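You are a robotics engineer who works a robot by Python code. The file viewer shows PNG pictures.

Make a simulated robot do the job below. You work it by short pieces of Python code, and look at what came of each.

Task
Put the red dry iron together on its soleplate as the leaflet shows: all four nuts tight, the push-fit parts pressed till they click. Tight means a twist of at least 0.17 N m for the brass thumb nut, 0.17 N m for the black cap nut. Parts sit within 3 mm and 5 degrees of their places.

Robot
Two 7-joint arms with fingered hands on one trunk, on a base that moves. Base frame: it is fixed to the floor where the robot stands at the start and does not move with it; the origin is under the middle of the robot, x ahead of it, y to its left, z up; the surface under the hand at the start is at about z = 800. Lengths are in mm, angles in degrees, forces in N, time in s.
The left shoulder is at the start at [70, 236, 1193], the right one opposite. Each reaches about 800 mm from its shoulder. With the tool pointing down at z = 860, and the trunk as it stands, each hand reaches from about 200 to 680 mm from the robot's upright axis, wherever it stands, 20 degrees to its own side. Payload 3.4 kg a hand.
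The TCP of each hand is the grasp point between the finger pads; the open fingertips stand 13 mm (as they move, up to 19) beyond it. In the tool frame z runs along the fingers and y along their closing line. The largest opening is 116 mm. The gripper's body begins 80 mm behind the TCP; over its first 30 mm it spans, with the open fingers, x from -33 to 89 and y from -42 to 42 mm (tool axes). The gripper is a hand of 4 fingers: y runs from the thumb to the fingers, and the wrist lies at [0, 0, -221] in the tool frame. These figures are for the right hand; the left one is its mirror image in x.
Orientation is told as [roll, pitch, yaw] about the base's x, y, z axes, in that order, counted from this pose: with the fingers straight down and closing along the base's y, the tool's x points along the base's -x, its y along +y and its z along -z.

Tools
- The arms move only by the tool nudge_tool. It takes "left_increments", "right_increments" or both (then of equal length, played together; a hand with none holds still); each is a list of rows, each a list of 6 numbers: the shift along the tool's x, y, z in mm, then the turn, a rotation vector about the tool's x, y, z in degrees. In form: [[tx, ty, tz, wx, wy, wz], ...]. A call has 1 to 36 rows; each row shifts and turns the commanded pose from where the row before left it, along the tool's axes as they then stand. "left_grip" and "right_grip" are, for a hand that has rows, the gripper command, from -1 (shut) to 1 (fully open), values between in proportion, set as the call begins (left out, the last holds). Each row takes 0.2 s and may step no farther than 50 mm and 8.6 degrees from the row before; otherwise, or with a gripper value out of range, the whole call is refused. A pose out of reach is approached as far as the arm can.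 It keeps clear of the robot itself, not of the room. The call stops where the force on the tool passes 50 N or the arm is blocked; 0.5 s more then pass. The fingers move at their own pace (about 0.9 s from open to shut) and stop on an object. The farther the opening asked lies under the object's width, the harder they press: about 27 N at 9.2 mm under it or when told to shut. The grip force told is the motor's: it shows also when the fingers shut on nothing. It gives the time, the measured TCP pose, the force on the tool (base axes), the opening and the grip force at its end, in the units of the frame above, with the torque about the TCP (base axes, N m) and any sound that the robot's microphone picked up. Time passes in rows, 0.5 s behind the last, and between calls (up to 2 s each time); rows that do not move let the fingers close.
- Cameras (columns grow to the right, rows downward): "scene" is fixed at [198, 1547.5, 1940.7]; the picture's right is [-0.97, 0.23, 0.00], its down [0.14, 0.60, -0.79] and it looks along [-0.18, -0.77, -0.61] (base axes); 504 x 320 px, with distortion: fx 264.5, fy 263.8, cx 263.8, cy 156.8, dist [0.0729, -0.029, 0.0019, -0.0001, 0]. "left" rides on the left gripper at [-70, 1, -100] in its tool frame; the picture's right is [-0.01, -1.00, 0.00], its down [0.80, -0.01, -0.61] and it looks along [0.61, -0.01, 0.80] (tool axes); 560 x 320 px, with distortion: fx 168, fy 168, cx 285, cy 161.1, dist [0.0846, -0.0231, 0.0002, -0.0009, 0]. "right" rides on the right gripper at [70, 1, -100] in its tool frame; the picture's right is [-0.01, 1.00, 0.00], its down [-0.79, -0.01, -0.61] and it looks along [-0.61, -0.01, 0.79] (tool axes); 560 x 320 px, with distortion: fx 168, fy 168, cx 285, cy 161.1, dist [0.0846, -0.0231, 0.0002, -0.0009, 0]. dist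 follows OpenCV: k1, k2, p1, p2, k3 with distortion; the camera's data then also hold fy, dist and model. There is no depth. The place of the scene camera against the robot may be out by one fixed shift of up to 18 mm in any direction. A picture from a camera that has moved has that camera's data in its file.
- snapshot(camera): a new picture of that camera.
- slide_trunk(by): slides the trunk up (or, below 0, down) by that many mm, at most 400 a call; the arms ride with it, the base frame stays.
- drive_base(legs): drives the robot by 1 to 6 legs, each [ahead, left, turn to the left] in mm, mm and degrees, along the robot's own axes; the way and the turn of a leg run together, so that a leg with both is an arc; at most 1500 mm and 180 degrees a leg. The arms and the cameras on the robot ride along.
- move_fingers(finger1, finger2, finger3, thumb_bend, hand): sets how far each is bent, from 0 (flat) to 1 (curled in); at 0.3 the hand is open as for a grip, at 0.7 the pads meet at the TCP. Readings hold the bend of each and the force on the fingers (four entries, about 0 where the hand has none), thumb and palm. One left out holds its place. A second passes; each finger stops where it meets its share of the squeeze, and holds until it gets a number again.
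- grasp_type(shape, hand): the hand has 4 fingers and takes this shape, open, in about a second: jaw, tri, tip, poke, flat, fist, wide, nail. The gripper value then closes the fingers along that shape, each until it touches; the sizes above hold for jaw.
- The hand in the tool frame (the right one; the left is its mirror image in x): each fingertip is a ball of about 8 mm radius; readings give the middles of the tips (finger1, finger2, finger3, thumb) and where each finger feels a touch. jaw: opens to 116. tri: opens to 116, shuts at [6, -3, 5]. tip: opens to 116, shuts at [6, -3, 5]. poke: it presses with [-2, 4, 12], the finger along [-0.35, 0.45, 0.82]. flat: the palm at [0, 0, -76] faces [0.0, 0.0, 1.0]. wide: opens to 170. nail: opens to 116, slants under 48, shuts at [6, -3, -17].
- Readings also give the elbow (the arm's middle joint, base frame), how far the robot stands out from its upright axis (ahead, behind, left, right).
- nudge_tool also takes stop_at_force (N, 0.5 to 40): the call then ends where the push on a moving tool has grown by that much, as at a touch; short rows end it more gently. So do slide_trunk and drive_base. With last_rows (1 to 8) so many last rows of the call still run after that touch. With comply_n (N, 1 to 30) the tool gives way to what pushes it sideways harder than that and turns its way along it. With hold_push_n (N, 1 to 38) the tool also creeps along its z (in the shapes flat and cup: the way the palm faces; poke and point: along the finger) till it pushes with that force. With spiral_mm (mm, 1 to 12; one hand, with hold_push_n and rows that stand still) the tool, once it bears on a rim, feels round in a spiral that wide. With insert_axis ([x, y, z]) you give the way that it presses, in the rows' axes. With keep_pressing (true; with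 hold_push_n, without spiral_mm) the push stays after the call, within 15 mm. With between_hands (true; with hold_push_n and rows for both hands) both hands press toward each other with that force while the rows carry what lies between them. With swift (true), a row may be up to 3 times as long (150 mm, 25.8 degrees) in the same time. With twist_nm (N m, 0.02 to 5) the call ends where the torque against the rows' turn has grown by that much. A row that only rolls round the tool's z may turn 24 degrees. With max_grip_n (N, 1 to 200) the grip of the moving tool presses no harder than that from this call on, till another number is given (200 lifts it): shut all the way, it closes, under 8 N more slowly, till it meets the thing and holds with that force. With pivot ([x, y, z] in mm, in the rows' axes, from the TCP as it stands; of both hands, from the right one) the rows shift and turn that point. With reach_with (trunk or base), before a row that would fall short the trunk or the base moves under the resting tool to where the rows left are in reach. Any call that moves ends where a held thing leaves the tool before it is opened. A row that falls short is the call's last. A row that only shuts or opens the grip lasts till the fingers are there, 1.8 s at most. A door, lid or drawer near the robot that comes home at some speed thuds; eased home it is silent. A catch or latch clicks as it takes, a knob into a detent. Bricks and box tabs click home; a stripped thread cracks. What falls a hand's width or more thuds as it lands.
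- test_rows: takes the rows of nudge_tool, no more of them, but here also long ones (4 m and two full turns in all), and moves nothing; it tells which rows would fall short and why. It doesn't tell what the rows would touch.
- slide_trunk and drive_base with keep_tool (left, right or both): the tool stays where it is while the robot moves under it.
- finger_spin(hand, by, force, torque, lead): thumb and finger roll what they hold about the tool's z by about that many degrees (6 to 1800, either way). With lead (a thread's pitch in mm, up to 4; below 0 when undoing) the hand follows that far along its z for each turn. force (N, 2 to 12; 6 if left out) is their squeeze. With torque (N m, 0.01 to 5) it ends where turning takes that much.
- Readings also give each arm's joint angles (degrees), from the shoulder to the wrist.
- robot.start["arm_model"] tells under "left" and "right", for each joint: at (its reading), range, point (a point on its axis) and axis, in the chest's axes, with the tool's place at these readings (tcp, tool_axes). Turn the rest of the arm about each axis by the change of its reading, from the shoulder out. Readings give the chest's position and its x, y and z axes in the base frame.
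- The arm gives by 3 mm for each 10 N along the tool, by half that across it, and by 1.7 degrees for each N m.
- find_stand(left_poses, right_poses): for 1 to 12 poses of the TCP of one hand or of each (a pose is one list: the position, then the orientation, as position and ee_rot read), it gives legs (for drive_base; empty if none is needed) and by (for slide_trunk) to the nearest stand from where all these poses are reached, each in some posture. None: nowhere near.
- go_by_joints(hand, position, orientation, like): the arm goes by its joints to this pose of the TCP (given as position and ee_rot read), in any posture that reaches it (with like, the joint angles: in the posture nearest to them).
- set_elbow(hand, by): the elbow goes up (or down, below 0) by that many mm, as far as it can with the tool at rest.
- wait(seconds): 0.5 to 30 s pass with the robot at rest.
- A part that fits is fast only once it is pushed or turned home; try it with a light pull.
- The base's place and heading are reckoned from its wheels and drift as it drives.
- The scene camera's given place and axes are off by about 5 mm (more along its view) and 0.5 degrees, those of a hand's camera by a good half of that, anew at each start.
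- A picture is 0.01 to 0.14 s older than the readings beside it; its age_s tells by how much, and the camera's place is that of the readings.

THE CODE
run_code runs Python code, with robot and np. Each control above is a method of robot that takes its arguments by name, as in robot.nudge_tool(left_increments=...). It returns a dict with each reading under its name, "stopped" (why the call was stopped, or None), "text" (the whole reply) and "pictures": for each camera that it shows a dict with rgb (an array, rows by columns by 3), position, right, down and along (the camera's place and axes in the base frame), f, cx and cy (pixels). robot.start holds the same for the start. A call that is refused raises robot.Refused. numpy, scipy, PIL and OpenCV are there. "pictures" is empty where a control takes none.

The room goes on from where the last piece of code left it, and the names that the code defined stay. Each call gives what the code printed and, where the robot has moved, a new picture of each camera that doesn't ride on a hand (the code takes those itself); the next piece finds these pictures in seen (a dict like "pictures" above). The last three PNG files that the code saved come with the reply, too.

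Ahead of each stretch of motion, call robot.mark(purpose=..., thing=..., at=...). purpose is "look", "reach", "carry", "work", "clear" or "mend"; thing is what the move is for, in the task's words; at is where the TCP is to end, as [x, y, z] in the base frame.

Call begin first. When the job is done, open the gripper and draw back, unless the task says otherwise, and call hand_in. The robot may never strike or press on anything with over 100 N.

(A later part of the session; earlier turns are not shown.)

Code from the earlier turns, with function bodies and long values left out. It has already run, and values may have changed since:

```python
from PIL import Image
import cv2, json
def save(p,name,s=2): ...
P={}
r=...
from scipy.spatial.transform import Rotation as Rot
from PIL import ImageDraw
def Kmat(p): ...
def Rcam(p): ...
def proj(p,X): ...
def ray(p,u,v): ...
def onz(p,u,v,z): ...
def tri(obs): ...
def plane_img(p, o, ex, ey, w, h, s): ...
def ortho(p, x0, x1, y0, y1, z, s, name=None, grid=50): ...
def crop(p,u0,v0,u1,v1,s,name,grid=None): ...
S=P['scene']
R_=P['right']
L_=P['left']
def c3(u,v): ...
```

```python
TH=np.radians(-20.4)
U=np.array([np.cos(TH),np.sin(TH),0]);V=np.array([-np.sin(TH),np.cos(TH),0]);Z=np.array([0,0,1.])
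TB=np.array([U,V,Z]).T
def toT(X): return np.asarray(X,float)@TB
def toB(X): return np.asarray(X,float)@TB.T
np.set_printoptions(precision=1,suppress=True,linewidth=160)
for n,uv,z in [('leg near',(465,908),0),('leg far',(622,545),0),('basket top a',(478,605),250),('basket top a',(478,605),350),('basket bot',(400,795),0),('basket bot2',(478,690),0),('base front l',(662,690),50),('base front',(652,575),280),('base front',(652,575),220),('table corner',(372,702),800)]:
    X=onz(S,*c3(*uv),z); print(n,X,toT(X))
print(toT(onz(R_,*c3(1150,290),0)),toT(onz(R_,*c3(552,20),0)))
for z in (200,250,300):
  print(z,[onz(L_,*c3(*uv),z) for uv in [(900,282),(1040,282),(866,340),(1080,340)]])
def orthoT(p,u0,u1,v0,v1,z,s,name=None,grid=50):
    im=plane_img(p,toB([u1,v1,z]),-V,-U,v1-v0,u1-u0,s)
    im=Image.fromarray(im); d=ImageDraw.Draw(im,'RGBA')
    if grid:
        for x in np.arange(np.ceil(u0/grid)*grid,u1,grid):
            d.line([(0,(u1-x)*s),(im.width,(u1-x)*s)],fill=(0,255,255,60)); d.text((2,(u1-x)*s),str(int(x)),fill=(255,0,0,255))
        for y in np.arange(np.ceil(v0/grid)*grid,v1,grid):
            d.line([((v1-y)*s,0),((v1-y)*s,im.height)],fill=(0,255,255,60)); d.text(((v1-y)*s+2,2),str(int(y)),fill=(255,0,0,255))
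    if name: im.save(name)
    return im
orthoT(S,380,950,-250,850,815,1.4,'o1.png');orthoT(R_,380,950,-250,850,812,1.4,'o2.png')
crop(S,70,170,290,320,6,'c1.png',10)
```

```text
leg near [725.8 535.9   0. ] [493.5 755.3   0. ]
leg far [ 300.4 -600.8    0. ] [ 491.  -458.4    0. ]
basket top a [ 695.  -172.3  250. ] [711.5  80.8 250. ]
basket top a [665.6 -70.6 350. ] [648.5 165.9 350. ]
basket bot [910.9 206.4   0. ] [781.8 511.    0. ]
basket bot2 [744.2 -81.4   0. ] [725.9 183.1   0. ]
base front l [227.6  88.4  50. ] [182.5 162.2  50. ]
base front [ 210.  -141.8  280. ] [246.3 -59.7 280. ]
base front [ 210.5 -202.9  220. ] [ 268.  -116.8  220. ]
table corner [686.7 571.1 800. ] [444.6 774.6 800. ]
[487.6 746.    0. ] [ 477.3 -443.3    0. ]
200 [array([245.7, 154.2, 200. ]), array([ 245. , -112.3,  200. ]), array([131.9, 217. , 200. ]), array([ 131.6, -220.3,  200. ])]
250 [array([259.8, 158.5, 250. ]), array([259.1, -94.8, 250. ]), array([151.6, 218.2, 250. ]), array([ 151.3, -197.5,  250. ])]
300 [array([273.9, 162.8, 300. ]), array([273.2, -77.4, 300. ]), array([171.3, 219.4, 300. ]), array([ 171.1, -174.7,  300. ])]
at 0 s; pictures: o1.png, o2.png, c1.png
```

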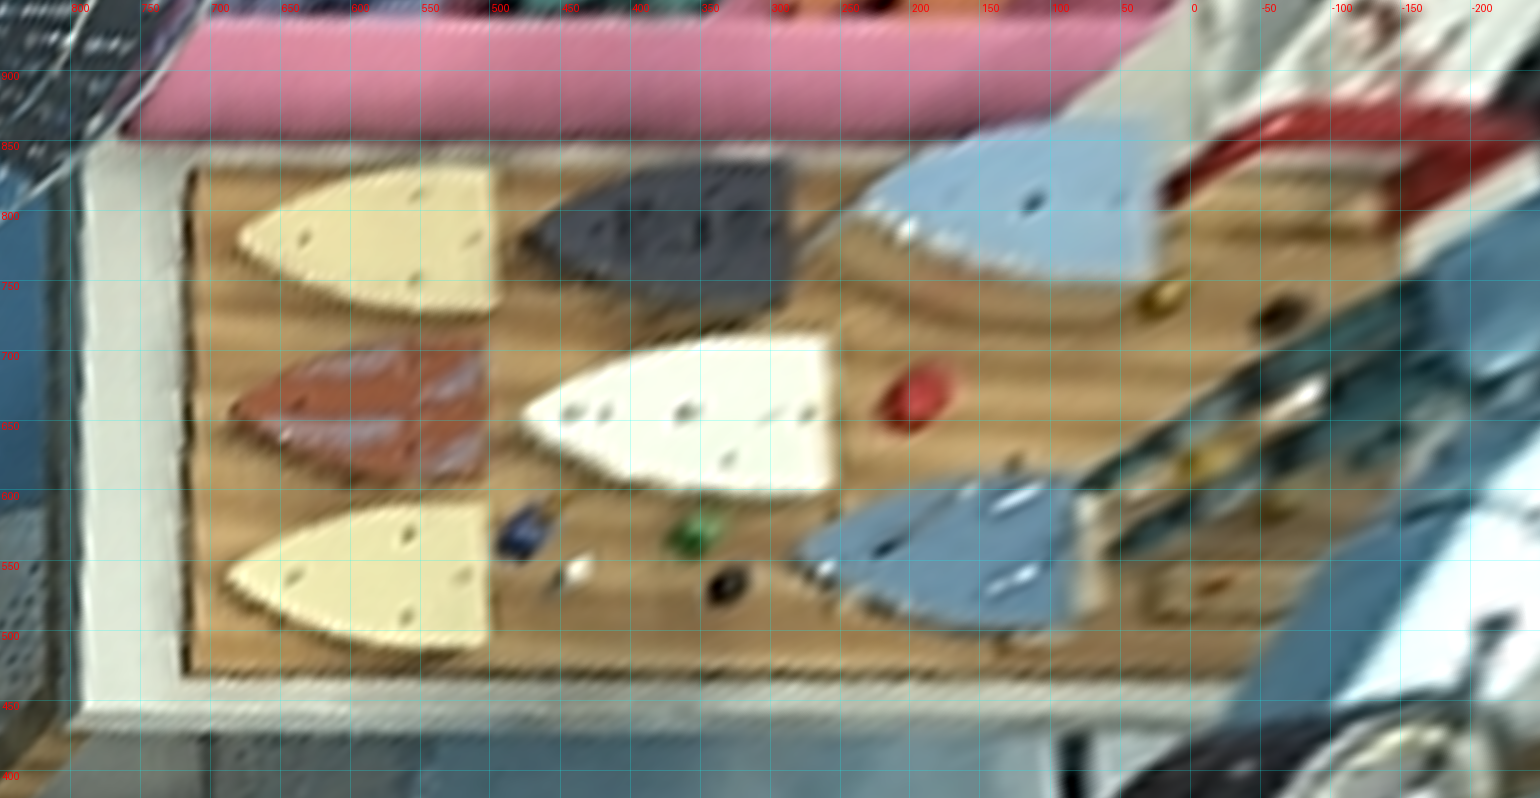

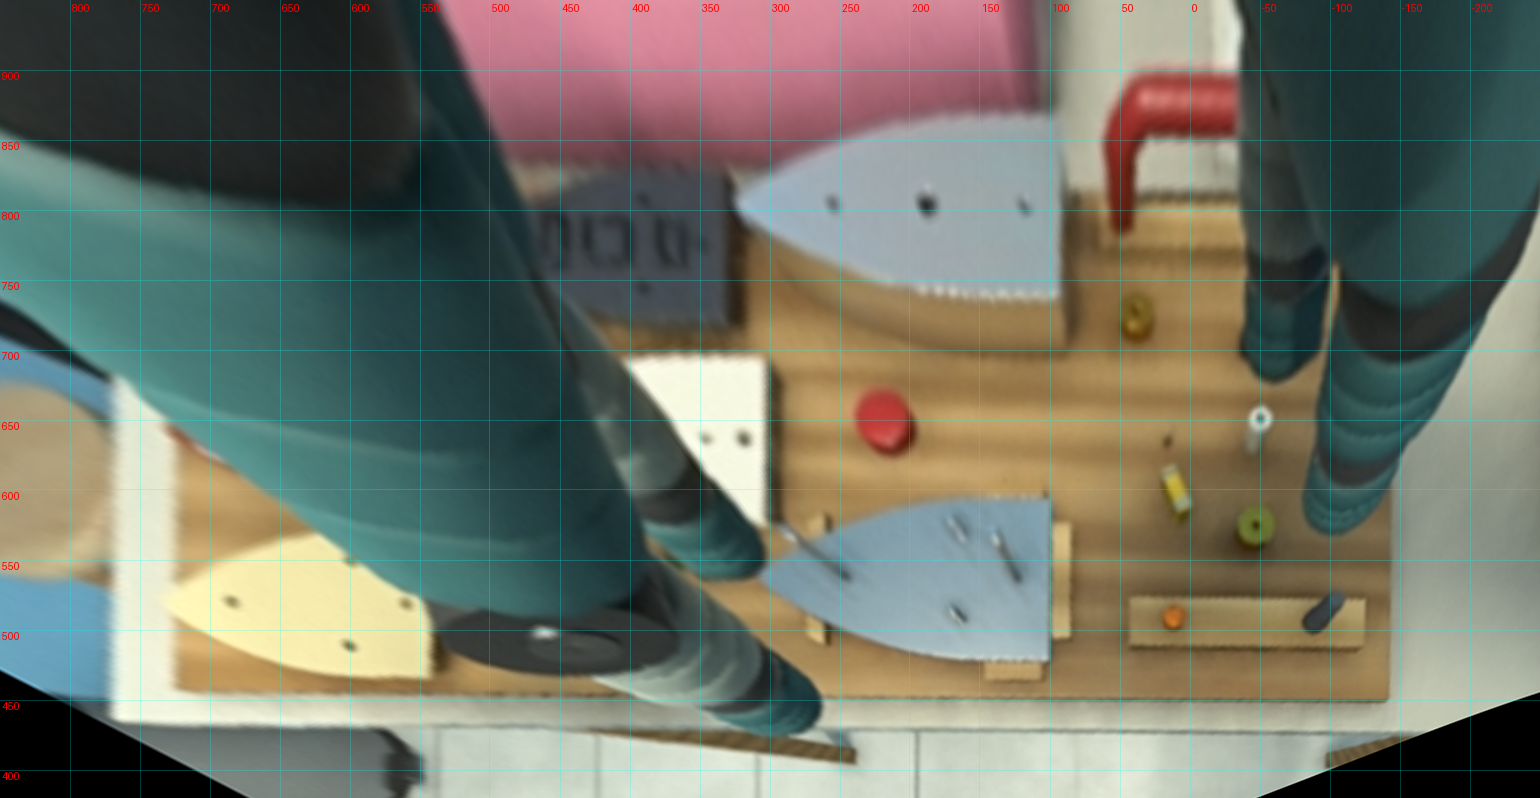

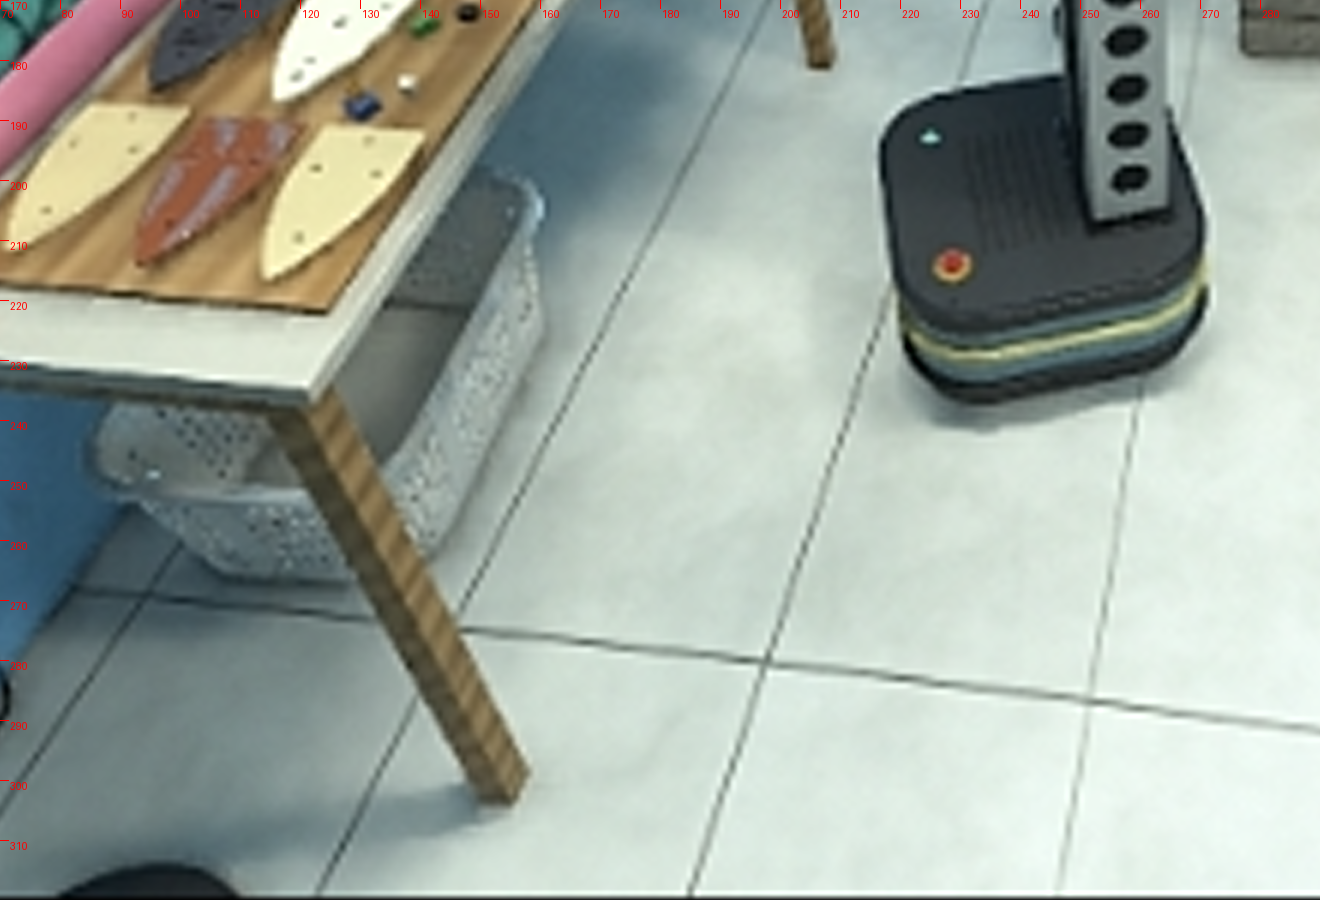

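```python
from scipy.optimize import least_squares
AM=robot.start['arm_model']
R0=np.diag([-1.,1,-1])
def rpy2R(e): return Rot.from_euler('xyz',e,degrees=True).as_matrix()@R0
def R2rpy(R): return Rot.from_matrix(R@R0).as_euler('xyz',degrees=True)
def RT(yaw,pitch=0,roll=0): return TB@rpy2R([roll,pitch,yaw])   # orientation told in table axes
def fk(h,q,full=False):
    m=AM[h]; R=np.eye(3); t=np.zeros(3); pts=[]
    for i in range(7):
        a=np.array(m['axis'][i]);a=a/np.linalg.norm(a); p=np.array(m['point'][i])
        pts.append(R@p+t)
        Ri=Rot.from_rotvec(a*np.radians(q[i]-m['at'][i])).as_matrix()
        t=R@(p-Ri@p)+t; R=R@Ri
    out=(R@np.array(m['tcp'])+t, R@np.array(m['tool_axes']).T)
    return out+(pts,) if full else out
def ik(h,pc,Rc,q0,w=0.02):
    rg=np.array(AM[h]['range']); q0=np.clip(np.array(q0,float),rg[:,0]+1e-3,rg[:,1]-1e-3)
    def f(q):
        p,R=fk(h,q); return np.r_[p-pc,Rot.from_matrix(R@Rc.T).as_rotvec()*200,w*(q-q0)]
    s=least_squares(f,q0,bounds=(rg[:,0],rg[:,1]),max_nfev=60)
    return s.x,np.linalg.norm(s.fun[:6])
def chest_for(u,v,z,head=0):
    return toB([u,v,z]),TB@Rot.from_euler('z',head,degrees=True).as_matrix()
def try_ik(h,XT,R,ch,q0=None):
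    c,Rc=ch
    best=None
    for j7 in ([None] if q0 is not None else [-110,0,110]):
        q=list(AM[h]['at']) if q0 is None else list(q0)
        if j7 is not None: q[6]=j7
        r=ik(h,Rc.T@(toB(XT)-c),Rc.T@R,q)
        if best is None or r[1]<best[1]-0.3: best=r
    return best
tg=[('left',[780,580,815]),('left',[540,590,815]),('left',[540,180,820]),('left',[540,180,930]),('left',[780,370,815]),('left',[770,170,840]),('right',[770,170,840]),('right',[770,-20,890]),('right',[540,180,820]),('right',[540,180,960]),('right',[510,-90,830])]
for st in [(230,230,1193),(260,230,1193),(260,230,1100)]:
    print(st)
    for h,X in tg:
        for yaw in (90,-90):
            q,e=try_ik(h,X,RT(yaw),chest_for(*st)); print(h,X,yaw,q.round(),round(e,1))
```

```text
(230, 230, 1193)
left [780, 580, 815] 90 [  60.   44.  -68.   63. -109.   81.   16.] 0.0
left [780, 580, 815] -90 [  65.   46.  -79.   63. -102.   77. -163.] 0.0
left [540, 590, 815] 90 [  61.   91.  -94.  126. -110.   64.   39.] 0.0
left [540, 590, 815] -90 [  60.   91.  -93.  126. -110.   64. -140.] 0.0
left [540, 180, 820] 90 [  33.    5.  -68.  103. -146.  108.   76.] 0.0
left [540, 180, 820] -90 [  61.   10.  -92.  103. -120.   90.  -86.] 0.0
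left [540, 180, 930] 90 [  53.    5.  -70.  110. -122.  115.   91.] 0.0
left [540, 180, 930] -90 [  72.    9.  -84.  110. -105.   99.  -81.] 0.0
left [780, 370, 815] 90 [  59.   21.  -67.   65. -121.   87.   39.] 0.0
left [780, 370, 815] -90 [  68.   24.  -83.   65. -107.   80. -138.] 0.0
left [770, 170, 840] 90 [  71.  -16.  -79.   28. -113.   82.   45.] 0.0
left [770, 170, 840] -90 [  73.  -16.  -86.   28. -106.   80. -135.] 0.1
right [770, 170, 840] 90 [  52.    5.  -49.   63. -140.   98.   40.] 0.0
right [770, 170, 840] -90 [  65.   12.  -74.   63. -116.   88. -132.] 0.0
right [770, -20, 890] 90 [  48.   31.  -37.   79. -131.  106.   26.] 0.0
right [770, -20, 890] -90 [  64.   41.  -65.   79. -110.   93. -146.] 0.0
right [540, 180, 820] 90 [  14.   16.  -50.  119. -157.  115.   59.] 0.0
right [540, 180, 820] -90 [  49.   30.  -81.  119. -127.   95.  -96.] 0.0
right [540, 180, 960] 90 [  57.   25.  -64.  128. -109.  115.   91.] 0.0
right [540, 180, 960] -90 [  61.   27.  -68.  128. -106.  111.  -87.] 0.0
right [510, -90, 830] 90 [  51.   92.  -85.  136. -115.   67.   49.] 0.0
right [510, -90, 830] -90 [  50.   92.  -84.  136. -115.   66. -131.] 0.0
(260, 230, 1193)
left [780, 580, 815] 90 [  56.   51.  -68.   75. -108.   80.   21.] 0.0
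left [780, 580, 815] -90 [  64.   53.  -79.   75. -103.   76. -158.] 0.0
left [540, 590, 815] 90 [  64.   96. -100.  131. -113.   62.   40.] 0.0
left [540, 590, 815] -90 [  60.   96.  -96.  131. -113.   62. -139.] 0.0
left [540, 180, 820] 90 [  29.    5.  -70.  108. -148.  110.   79.] 0.1
left [540, 180, 820] -90 [  59.   10.  -94.  108. -122.   91.  -81.] 0.0
left [540, 180, 930] 90 [  53.    5.  -73.  115. -120.  115.   97.] 0.0
left [540, 180, 930] -90 [  71.    9.  -85.  115. -106.  100.  -76.] 0.0
left [780, 370, 815] 90 [  54.   25.  -64.   76. -123.   90.   43.] 0.0
left [780, 370, 815] -90 [  66.   29.  -83.   76. -109.   80. -132.] 0.0
left [770, 170, 840] 90 [  65.   -8.  -73.   49. -122.   88.   54.] 0.0
left [770, 170, 840] -90 [  71.   -7.  -86.   49. -108.   82. -124.] 0.0
right [770, 170, 840] 90 [  45.    6.  -45.   74. -145.  104.   42.] 0.0
right [770, 170, 840] -90 [  63.   17.  -74.   74. -117.   90. -126.] 0.0
right [770, -20, 890] 90 [  40.   31.  -30.   89. -135.  110.   27.] 0.0
right [770, -20, 890] -90 [  61.   46.  -64.   89. -110.   93. -142.] 0.0
right [540, 180, 820] 90 [  13.   18.  -54.  124. -156.  115.   64.] 0.0
right [540, 180, 820] -90 [  47.   31.  -83.  124. -129.   96.  -91.] 0.0
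right [540, 180, 960] 90 [  57.   25.  -67.  133. -108.  115.   97.] 0.0
right [540, 180, 960] -90 [  60.   27.  -69.  133. -106.  112.  -82.] 0.0
right [510, -90, 830] 90 [  55.   97.  -93.  141. -118.   64.   51.] 0.0
right [510, -90, 830] -90 [  50.   97.  -88.  141. -118.   64. -129.] 0.0
(260, 230, 1100)
left [780, 580, 815] 90 [  66.   56.  -67.   82. -103.   91.   24.] 0.0
left [780, 580, 815] -90 [  71.   57.  -75.   82. -100.   88. -156.] 0.0
left [540, 590, 815] 90 [  76.  105.  -93.  139. -100.   77.   35.] 0.0
left [540, 590, 815] -90 [  73.  105.  -90.  139.  -99.   76. -145.] 0.0
left [540, 180, 820] 90 [  49.    5.  -73.  114. -125.  115.   95.] 0.0
left [540, 180, 820] -90 [  69.    9.  -86.  114. -109.   98.  -76.] 0.0
left [540, 180, 930] 90 [ 86.   7. -78. 115. -89. 102. 107.] 0.0
left [540, 180, 930] -90 [ 84.   7. -77. 115. -90. 104. -73.] 0.0
left [780, 370, 815] 90 [  63.   29.  -63.   84. -115.  100.   47.] 0.0
left [780, 370, 815] -90 [  74.   32.  -79.   84. -104.   91. -130.] 0.0
left [770, 170, 840] 90 [  73.   -6.  -70.   57. -116.   98.   58.] 0.0
left [770, 170, 840] -90 [  80.   -4.  -82.   57. -103.   92. -120.] 0.0
right [770, 170, 840] 90 [  53.    7.  -43.   80. -138.  115.   46.] 0.0
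right [770, 170, 840] -90 [  70.   18.  -69.   80. -112.  100. -123.] 0.0
right [770, -20, 890] 90 [  57.   39.  -41.   92. -117.  115.   36.] 0.0
right [770, -20, 890] -90 [  69.   46.  -59.   92. -105.  105. -140.] 0.0
right [540, 180, 820] 90 [  45.   26.  -67.  132. -121.  115.   90.] 0.0
right [540, 180, 820] -90 [  55.   29.  -74.  132. -115.  107.  -85.] 0.0
right [540, 180, 960] 90 [ 82.  26. -67. 130. -82. 110. 104.] 0.0
right [540, 180, 960] -90 [ 76.  23. -62. 130. -85. 115. -75.] 0.0
right [510, -90, 830] 90 [ 62. 103. -77. 144. -94.  78.  42.] 18.4
right [510, -90, 830] -90 [  61.  103.  -76.  144.  -94.   78. -138.] 18.4
at 0 s; pictures: none, as the robot has not moved
```

```python
LAST={}
def upd(r):
    for k,v in r.items():
        if k not in('pictures','text'): LAST[k]=v
    return r
upd(robot.start)
def pose(h): return np.array(LAST[h+'_position'],float),rpy2R(LAST[h+'_ee_rot'])
def rpyT(R): return R2rpy(TB.T@R)
def st(h,r=None):
    p,R=pose(h)
    print(h,'t',LAST['clock'],'T',toT(p),'rpyT',rpyT(R),'F',toT(LAST[h+'_force']),'Tq',np.round(toT(LAST[h+'_torque']),2).tolist(),'w',LAST[h+'_grip_width'],'ff',LAST[h+'_finger_force'],LAST[h+'_finger forces'],'q',np.round(LAST[h+'_joint angles']).tolist(),'stopped',LAST['stopped'])
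def extra(r):
    for l in r['text'].split('\n'):
        k=l.split(':')[0]
        if k.startswith(('left_','right_')) or k in('clock','trunk travel left (down, up)','robot x, y, heading','stands out','chest position','chest axes'): continue
        print('  |',l)
PICS=[]
def snap(c):
    r=robot.snapshot(camera=c); p=r['pictures'][c]; p['cam']=c
    if c in('left','right'): p['tcp']=pose(c)
    PICS.append(p); p['id']=len(PICS)-1
    return p
tgt=toB([235,215,0])[:2]-np.array([-2.4,1.4]); dth=np.radians(-20.6)
a=-(dth/2+np.radians(0.2)); leg=np.array([[np.cos(a),-np.sin(a)],[np.sin(a),np.cos(a)]])@tgt/(np.sin(dth/2)/(dth/2))
print(leg)
robot.mark(purpose='reach',thing='the iron parts on the table',at=list(toB([676,120,1037])))
r=upd(robot.drive_base(legs=[[float(leg[0]),float(leg[1]),-20.6]])); print(r['text'])
a=snap('left');b=snap('right');save(a,'l.png',3);save(b,'r.png',3)
```

```text
[273.7 169.5]
clock: 2.7
left_position: [812.6, 178.5, 1113.2]
left_ee_rot: [-0.1, 0.2, -20.4]
left_force: [0.3, 0.9, 0.2]
left_torque: [-0.02, 0.01, -0.01]
left_grip_width: 115.7
left_finger_force: 0.0
left_shape: jaw
left_bend: [0.3, 0.3, 0.3, 0.3]
left_finger forces: [0.1, 0.0, 0.0, 0.1, 0.0, 0.0]
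left_fingertips: [[-18.9, 66.7, 4.5], [19.1, 66.1, 5.2], [19.2, -64.9, 4.7], [-19.1, -66.0, 4.7]]
left_joint angles: [89.5, 51.1, -63.9, 100.8, -85.1, 115.3, -39.2]
left_elbow: [692.9, 427.8, 1204.5]
right_position: [678.2, -128.2, 1037.6]
right_ee_rot: [-0.1, 0.2, -20.5]
right_force: [0.4, -0.3, 0.4]
right_torque: [-0.03, -0.01, -0.01]
right_grip_width: 115.8
right_finger_force: 0.1
right_shape: jaw
right_bend: [0.3, 0.3, 0.3, 0.3]
right_finger forces: [0.1, 0.0, 0.0, 0.0, 0.0, 0.1]
right_fingertips: [[18.6, 65.7, 4.8], [-19.3, 66.3, 4.8], [-18.2, -65.7, 4.5], [18.6, -66.4, 4.7]]
right_joint angles: [73.3, 28.7, -59.1, 104.5, -99.6, 115.2, 159.6]
right_elbow: [470.2, -319.1, 1135.3]
trunk travel left (down, up): [-700.0, 240.0]
robot x, y, heading: [295.3, 114.3, -20.4]
stands out: [557.0, 263.0, 508.0, 416.0]
chest position: [301.9, 114.7, 1192.3]
chest axes: [[0.9366, -0.3504, -0.0038], [0.3504, 0.9366, -0.0007], [0.0038, -0.0006, 1.0]]
at 3 s; pictures: scene, l.png, r.png
```

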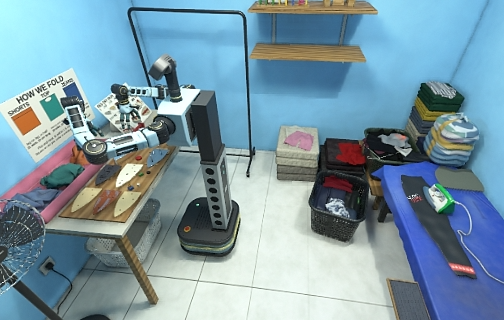

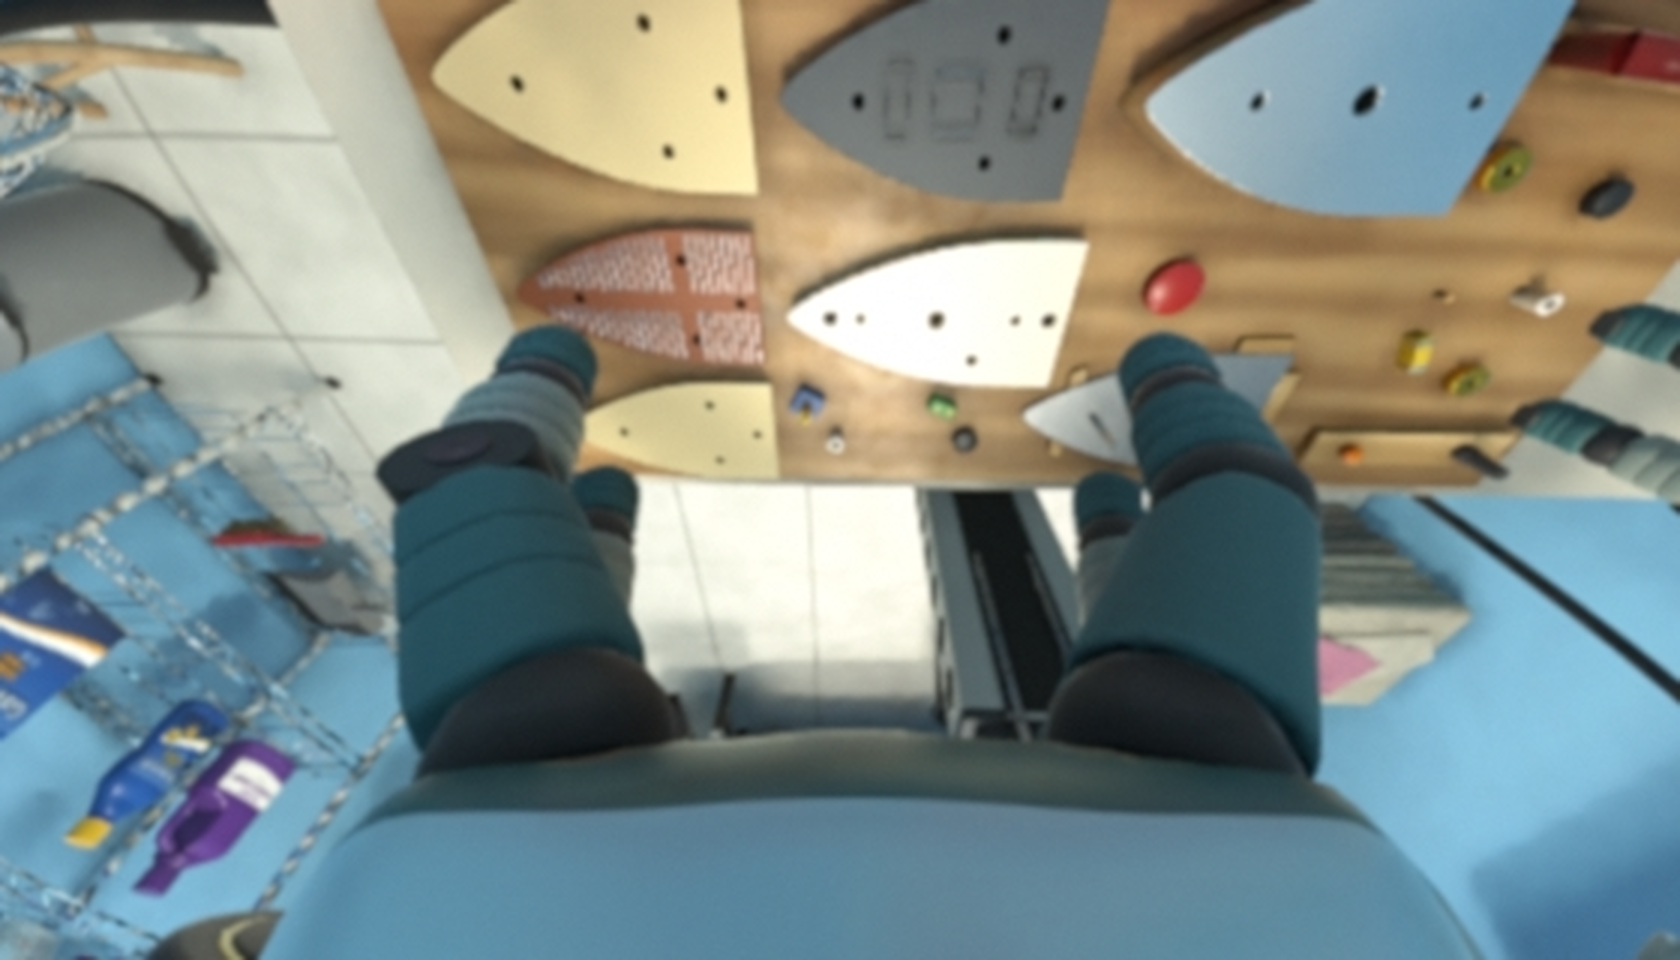

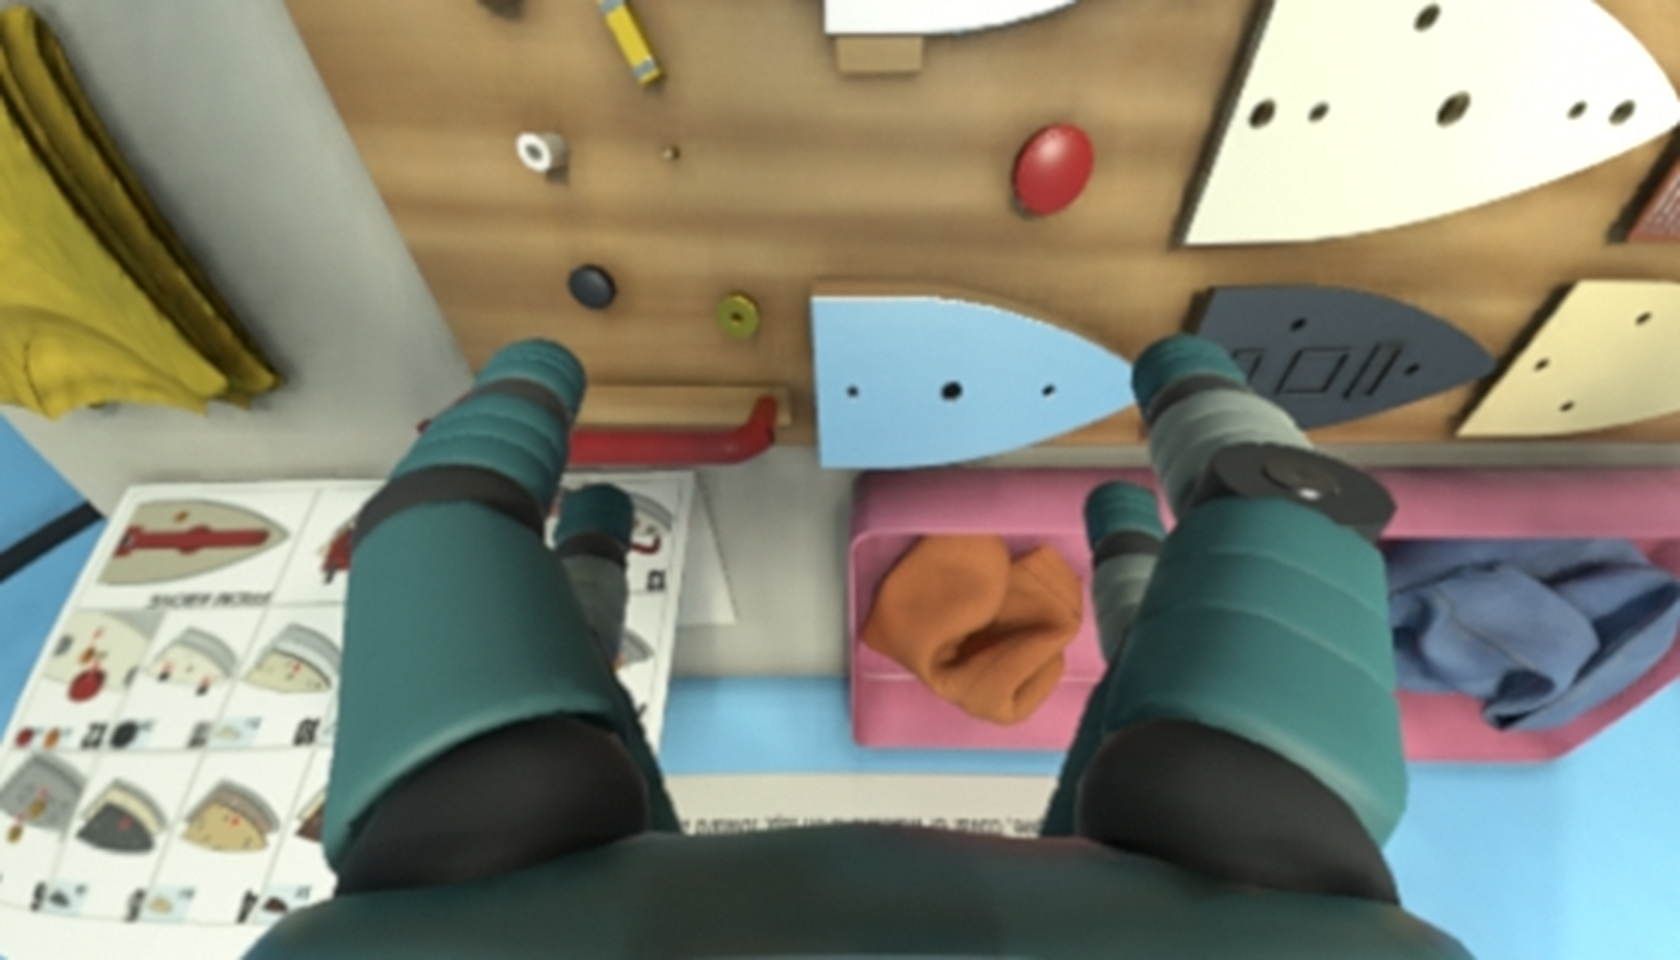

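```python
L1,R1=a,b
print(toT(tri([(R_,*c3(82,516)),(R1,*c3(129,486))])[0]),toT(onz(R1,*c3(129,486),800)),toT(onz(R1,*c3(695,471),800)))
from scipy.spatial.transform import Slerp
from scipy.interpolate import CubicSpline, PchipInterpolator
CMD={h:None for h in('left','right')}
def cur(h): return CMD[h] if CMD[h] is not None else pose(h)
def path(h,wps,step=40,astep=7.5,rstep=None,blend=25,start=None,n=None,ease=True):
    """wps: list of (XT, R). polyline with rounded corners -> list of poses (base)"""
    p0,Ra=start if start is not None else cur(h)
    Ps=[p0]+[toB(w[0]) for w in wps]; Rs=[Ra]+[w[1] for w in wps]
    Ls=[]
    for i in range(len(wps)):
        s_=wps[i][2] if len(wps[i])>2 else step
        rv=Rot.from_matrix(Rs[i].T@Rs[i+1]).as_rotvec(degrees=True)
        Ls.append(max(np.linalg.norm(Ps[i+1]-Ps[i])/s_,np.linalg.norm(rv)/astep,1e-3))
    T=np.r_[0,np.cumsum(Ls)]
    N=n or int(np.ceil(T[-1]+(0.6 if ease and T[-1]>2 else 0)))
    N=max(N,1)
    if ease and N>2:
        w=np.ones(N); w[0]=0.7; w[-1]=0.7; ts=np.cumsum(w)/w.sum()*T[-1]
    else: ts=np.arange(1,N+1)/N*T[-1]
    ts=np.clip(ts,0,T[-1])
    sl=Slerp(T,Rot.from_matrix(np.array(Rs)))
    Pa=np.array(Ps)
    def pos(t): return np.array([np.interp(t,T,Pa[:,k]) for k in range(3)])
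    out=[]
    for t in ts:
        hw=min(0.5,t,T[-1]-t) if blend else 0
        pp=np.mean([pos(t+d) for d in np.linspace(-hw,hw,5)],0)
        out.append((pp,sl([t]).as_matrix()[0]))
    return out
def torows(h,poses,start=None):
    p,R=start if start is not None else cur(h); rows=[]
    for q,Q in poses:
        rows.append([float(x) for x in np.r_[R.T@(q-p),Rot.from_matrix(R.T@Q).as_rotvec(degrees=True)]]); p,R=q,Q
    return rows
def test(h,wps,**k):
    rows=torows(h,path(h,wps,**k)); r=robot.test_rows(**{h+'_increments':rows}); print(len(rows),r['text'] if isinstance(r,dict) else r)
def run(h,poses,grip=None,quiet=False,**kw):
    rows=torows(h,poses)
    args={h+'_increments':rows}
    if grip is not None: args[h+'_grip']=float(grip)
    r=upd(robot.nudge_tool(**args,**kw))
    special=any(k in kw for k in('hold_push_n','comply_n','spiral_mm'))
    CMD[h]=None if (r['stopped'] or special) else poses[-1]
    if CMD[h] is not None and np.linalg.norm(CMD[h][0]-pose(h)[0])>5: print('OFF by',toT(pose(h)[0]-CMD[h][0]))
    if not quiet: st(h); extra(r)
    return r
def go(h,wps,grip=None,step=40,astep=7.5,n=None,hold=0,ease=True,blend=25,**kw):
    ps=path(h,wps,step=step,astep=astep,n=n,ease=ease,blend=blend); ps+= [ps[-1]]*hold
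    return run(h,ps,grip,**kw)
def mark(purpose,thing,XT): robot.mark(purpose=purpose,thing=thing,at=[float(x) for x in toB(XT)])
def chest(): return np.array(LAST['chest position']),np.array(LAST['chest axes']).T
CAMOFF={'right':np.array([70,1,-100.]),'left':np.array([-70,1,-100.])}
def tcp_for_cam(h,camT,R): return np.array(camT)-toT(R@CAMOFF[h])
LC=np.array([943,-245,932.]);LN=np.array([-.866,0,.5])
for v,yaw,pit in [(-140,0,-24),(-270,-15,-24),(-280,-10,-28)]:
    R=RT(yaw,pit); X=tcp_for_cam('right',LC+178*LN+[0,v+245,0],R)
    print(X,toT(R[:,2]),(X-LC)@LN,try_ik('right',X,R,chest(),LAST['right_joint angles']))
    test('right',[(X,R)])
```

```text
[ 858.1 -447.6  803.9] [ 860.9 -454.1  800. ] [850.8 -18.5 800. ]
[ 893.5 -141.   958.1] [ 0.4  0.  -0.9] 55.948158692864205 (array([  69.3,   46.5,  -61.2,   68.7, -115.4,   74.1,  108. ]), np.float64(0.013660638905490616))
10 every row is in reach
right fingertips at the last pose, as now bent (base frame): [[795.0, -376.0, 946.0], [828.0, -388.0, 961.0], [782.0, -512.0, 961.0], [749.0, -500.0, 946.0]]
[ 889.7 -298.   958.1] [ 0.4 -0.1 -0.9] 59.25950195468239 (array([  73.5,   48.5,  -60.7,   45.4, -113.1,   70.2,   98.8]), np.float64(0.030700311017728372))
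13 every row is in reach
right fingertips at the last pose, as now bent (base frame): [[754.0, -527.0, 946.0], [782.0, -547.0, 961.0], [705.0, -655.0, 961.0], [677.0, -635.0, 945.0]]
[ 895.8 -299.9  965.6] [ 0.5 -0.1 -0.9] 57.67696568765736 (array([  71.6,   50.9,  -58.5,   48.6, -111.7,   66.7,   93.9]), np.float64(0.027843444738913616))
13 every row is in reach
right fingertips at the last pose, as now bent (base frame): [[754.0, -529.0, 952.0], [783.0, -546.0, 970.0], [716.0, -660.0, 970.0], [688.0, -643.0, 952.0]]
at 3 s; pictures: scene
```

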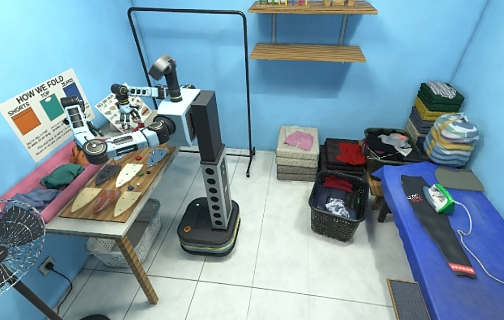

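```python
LC=np.array([935,-232,932.])
R=RT(0,-24); X=tcp_for_cam('right',LC+180*LN+[0,105,0],R)
mark('look','the leaflet',X)
r=upd(robot.grasp_type(shape='wide',hand='right')); print(r['right_fingertips'],r['right_bend'])
go('right',[(X,R)])
LF1=snap('right')
Image.fromarray(LF1['rgb'][::-1,::-1]).resize((1680,960),Image.LANCZOS).save('r.png')
```

```text
[[19.0, 94.5, -12.8], [-18.9, 94.0, -12.8], [-18.7, -94.2, -13.1], [18.4, -92.5, -11.6]] [0.0, 0.0, 0.0, 0.06]
right t 6.0 T [ 882.4 -127.8  958.8] rpyT [  0.1 -23.9  -0. ] F [0.1 1.2 0.6] Tq [0.03, 0.0, 0.02] w 168.2 ff 0.0 [0.0, 0.0, 0.0, 0.0, 0.1, 0.1] q [72.0, 50.0, -69.0, 75.0, -112.0, 72.0, 113.0] stopped None
  | right joints allow a turn about the tool's z of: [60.0, -280.0]
at 6 s; pictures: scene, r.png
```

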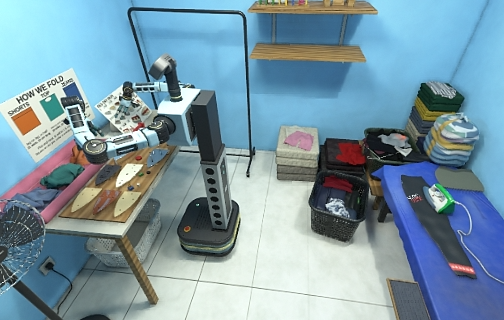

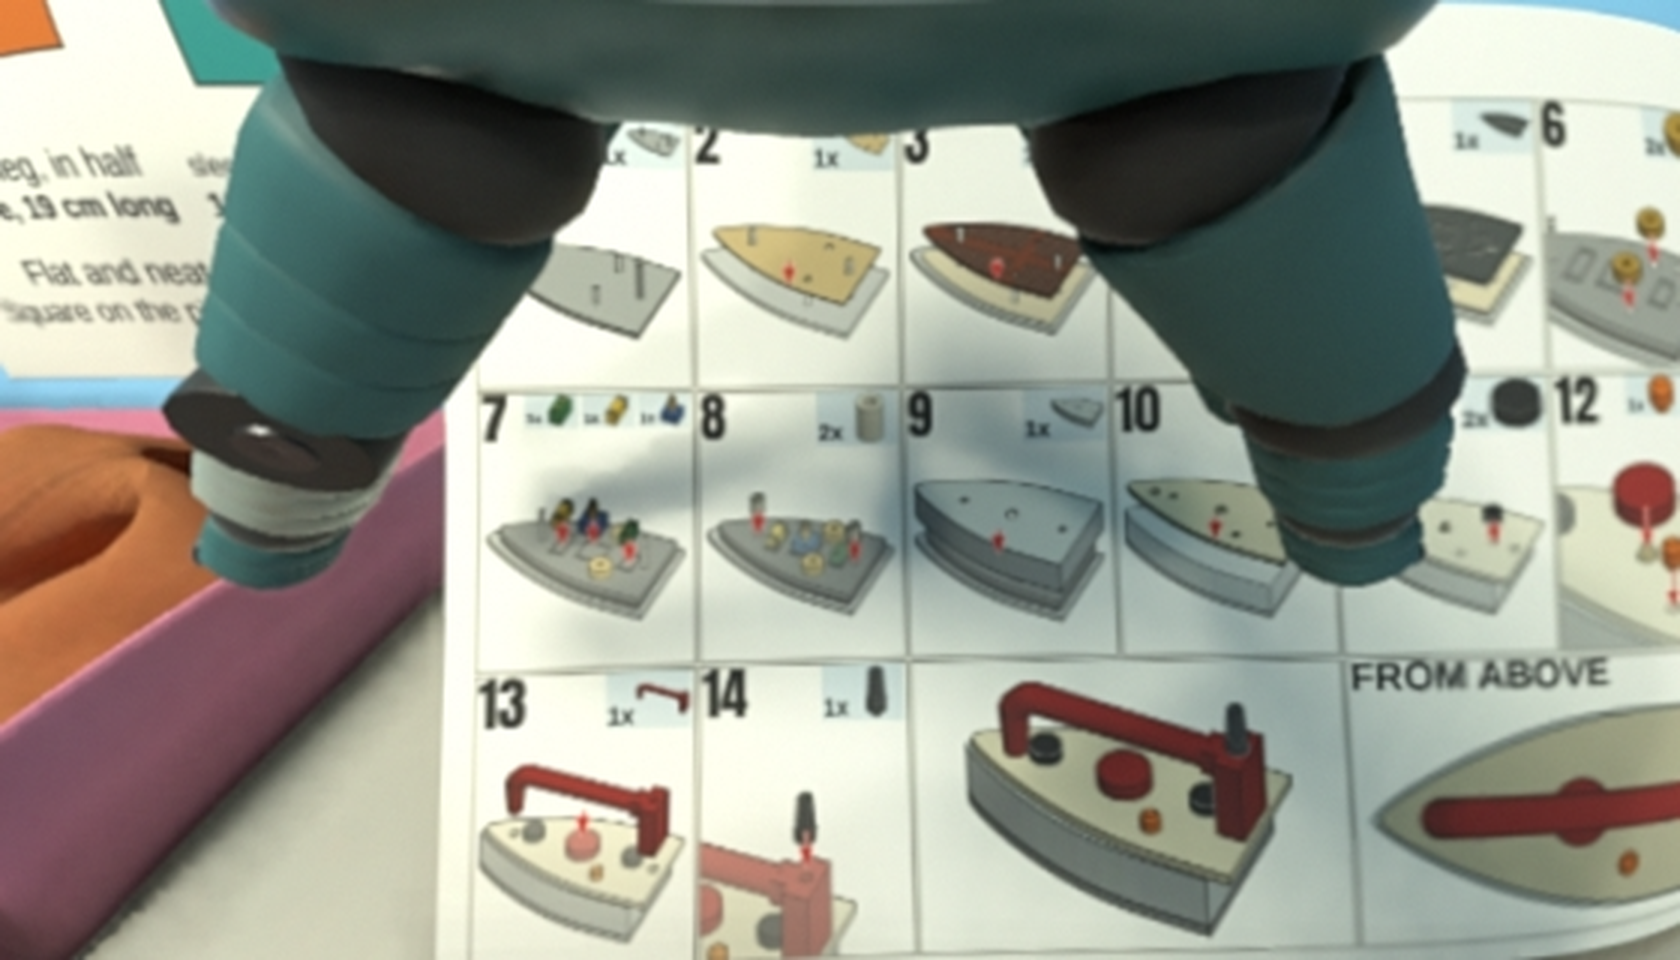

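```python
def flipc3(u,v): 
    u,v=c3(u,v); return 559-u,319-v
# grid crossings seen in both pictures
pts=[((1357,945),None)]
print(toT(tri([(LF1,*flipc3(1345,658)),(R1,*c3(276,605))])[0]))
print(toT(tri([(LF1,*flipc3(1628,862)),(R1,*c3(181,517))])[0]))
print(toT(tri([(LF1,*flipc3(1645,490)),(R1,*c3(87,685))])[0]))
LU=np.array([.5,0,.866])
def leaf(p,v0,v1,h0,h1,s,name,sharp=True):
    im=plane_img(p,toB(LC+[0,v1+232,0]+h1*LU),-V,-toB(LU),v1-v0,h1-h0,s)
    if sharp:
        g=cv2.GaussianBlur(im,(0,0),s*1.1); im=cv2.addWeighted(im,1.8,g,-0.8,0)
    Image.fromarray(im).save(name)
leaf(LF1,-240,-20,-50,50,7,'a.png')
leaf(LF1,-240,-20,30,130,7,'b.png')
leaf(LF1,-330,-20,-150,-40,5,'c.png')
```

```text
[ 894.3 -287.2  891.8]
[ 859.6 -371.4  839.9]
[ 933.7 -407.6  926.6]
at 6 s; pictures: a.png, b.png, c.png
```

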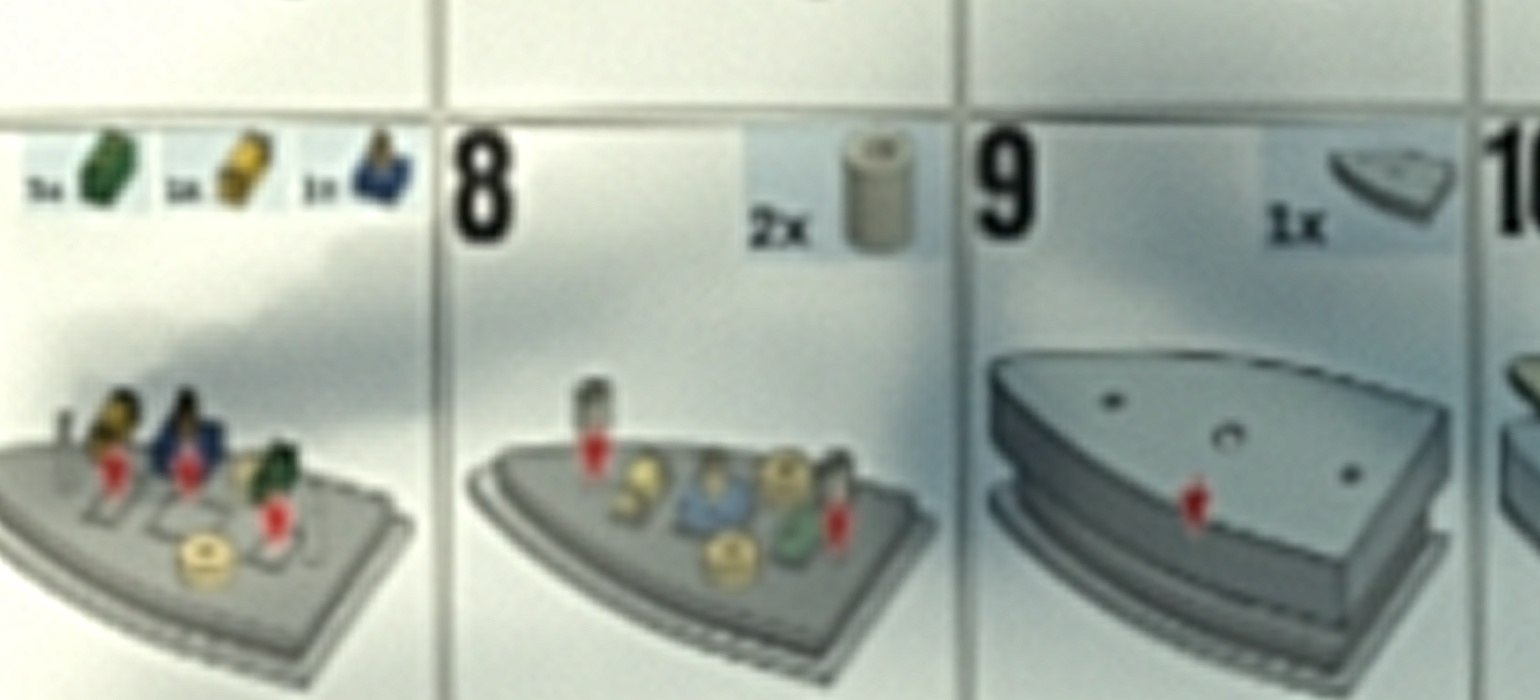

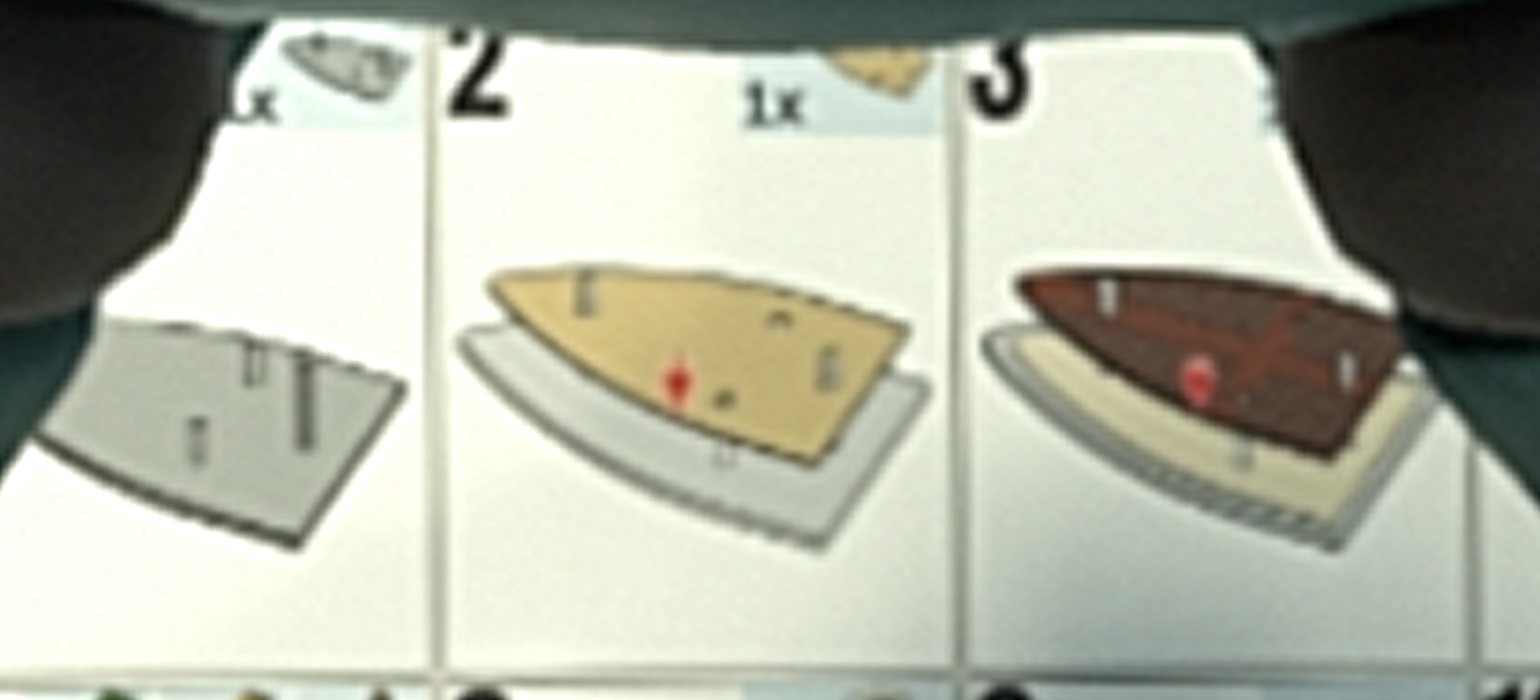

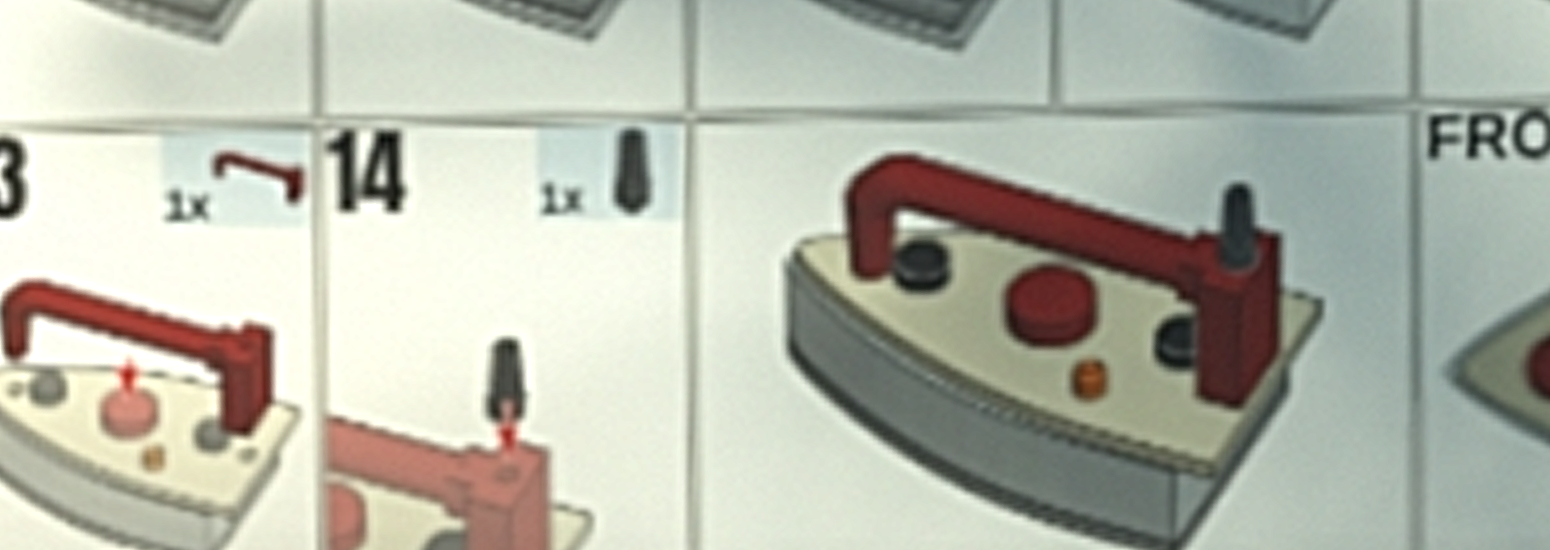

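```python
R=RT(-14,-28); X=tcp_for_cam('right',LC+185*LN+[0,-55,0]+25*LU,R); print(X,(X-LC)@LN)
test('right',[(X,R)])
mark('look','the leaflet',X)
go('right',[(X,R)])
LF2=snap('right')
Image.fromarray(LF2['rgb'][::-1,::-1]).resize((1680,960),Image.LANCZOS).save('r.png')
leaf(LF2,-450,-220,-50,50,7,'a.png')
leaf(LF2,-450,-220,30,160,7,'b.png')
```

```text
[ 892.6 -314.3  990.7] 66.10253295769974
6 every row is in reach
right fingertips at the last pose, as now bent (base frame): [[760.0, -514.0, 994.0], [788.0, -533.0, 1012.0], [681.0, -690.0, 1012.0], [655.0, -670.0, 993.0]]
right t 8.6 T [ 892.6 -314.8  992.2] rpyT [  0.2 -27.9 -13.9] F [ 0.9 -0.   0.3] Tq [-0.01, 0.01, 0.03] w 168.2 ff 0.1 [0.1, 0.0, 0.0, 0.0, 0.1, 0.0] q [76.0, 53.0, -64.0, 49.0, -110.0, 68.0, 98.0] stopped None
  | right joints allow a turn about the tool's z of: [70.0, -270.0]
at 9 s; pictures: scene, r.png, a.png, b.png
```

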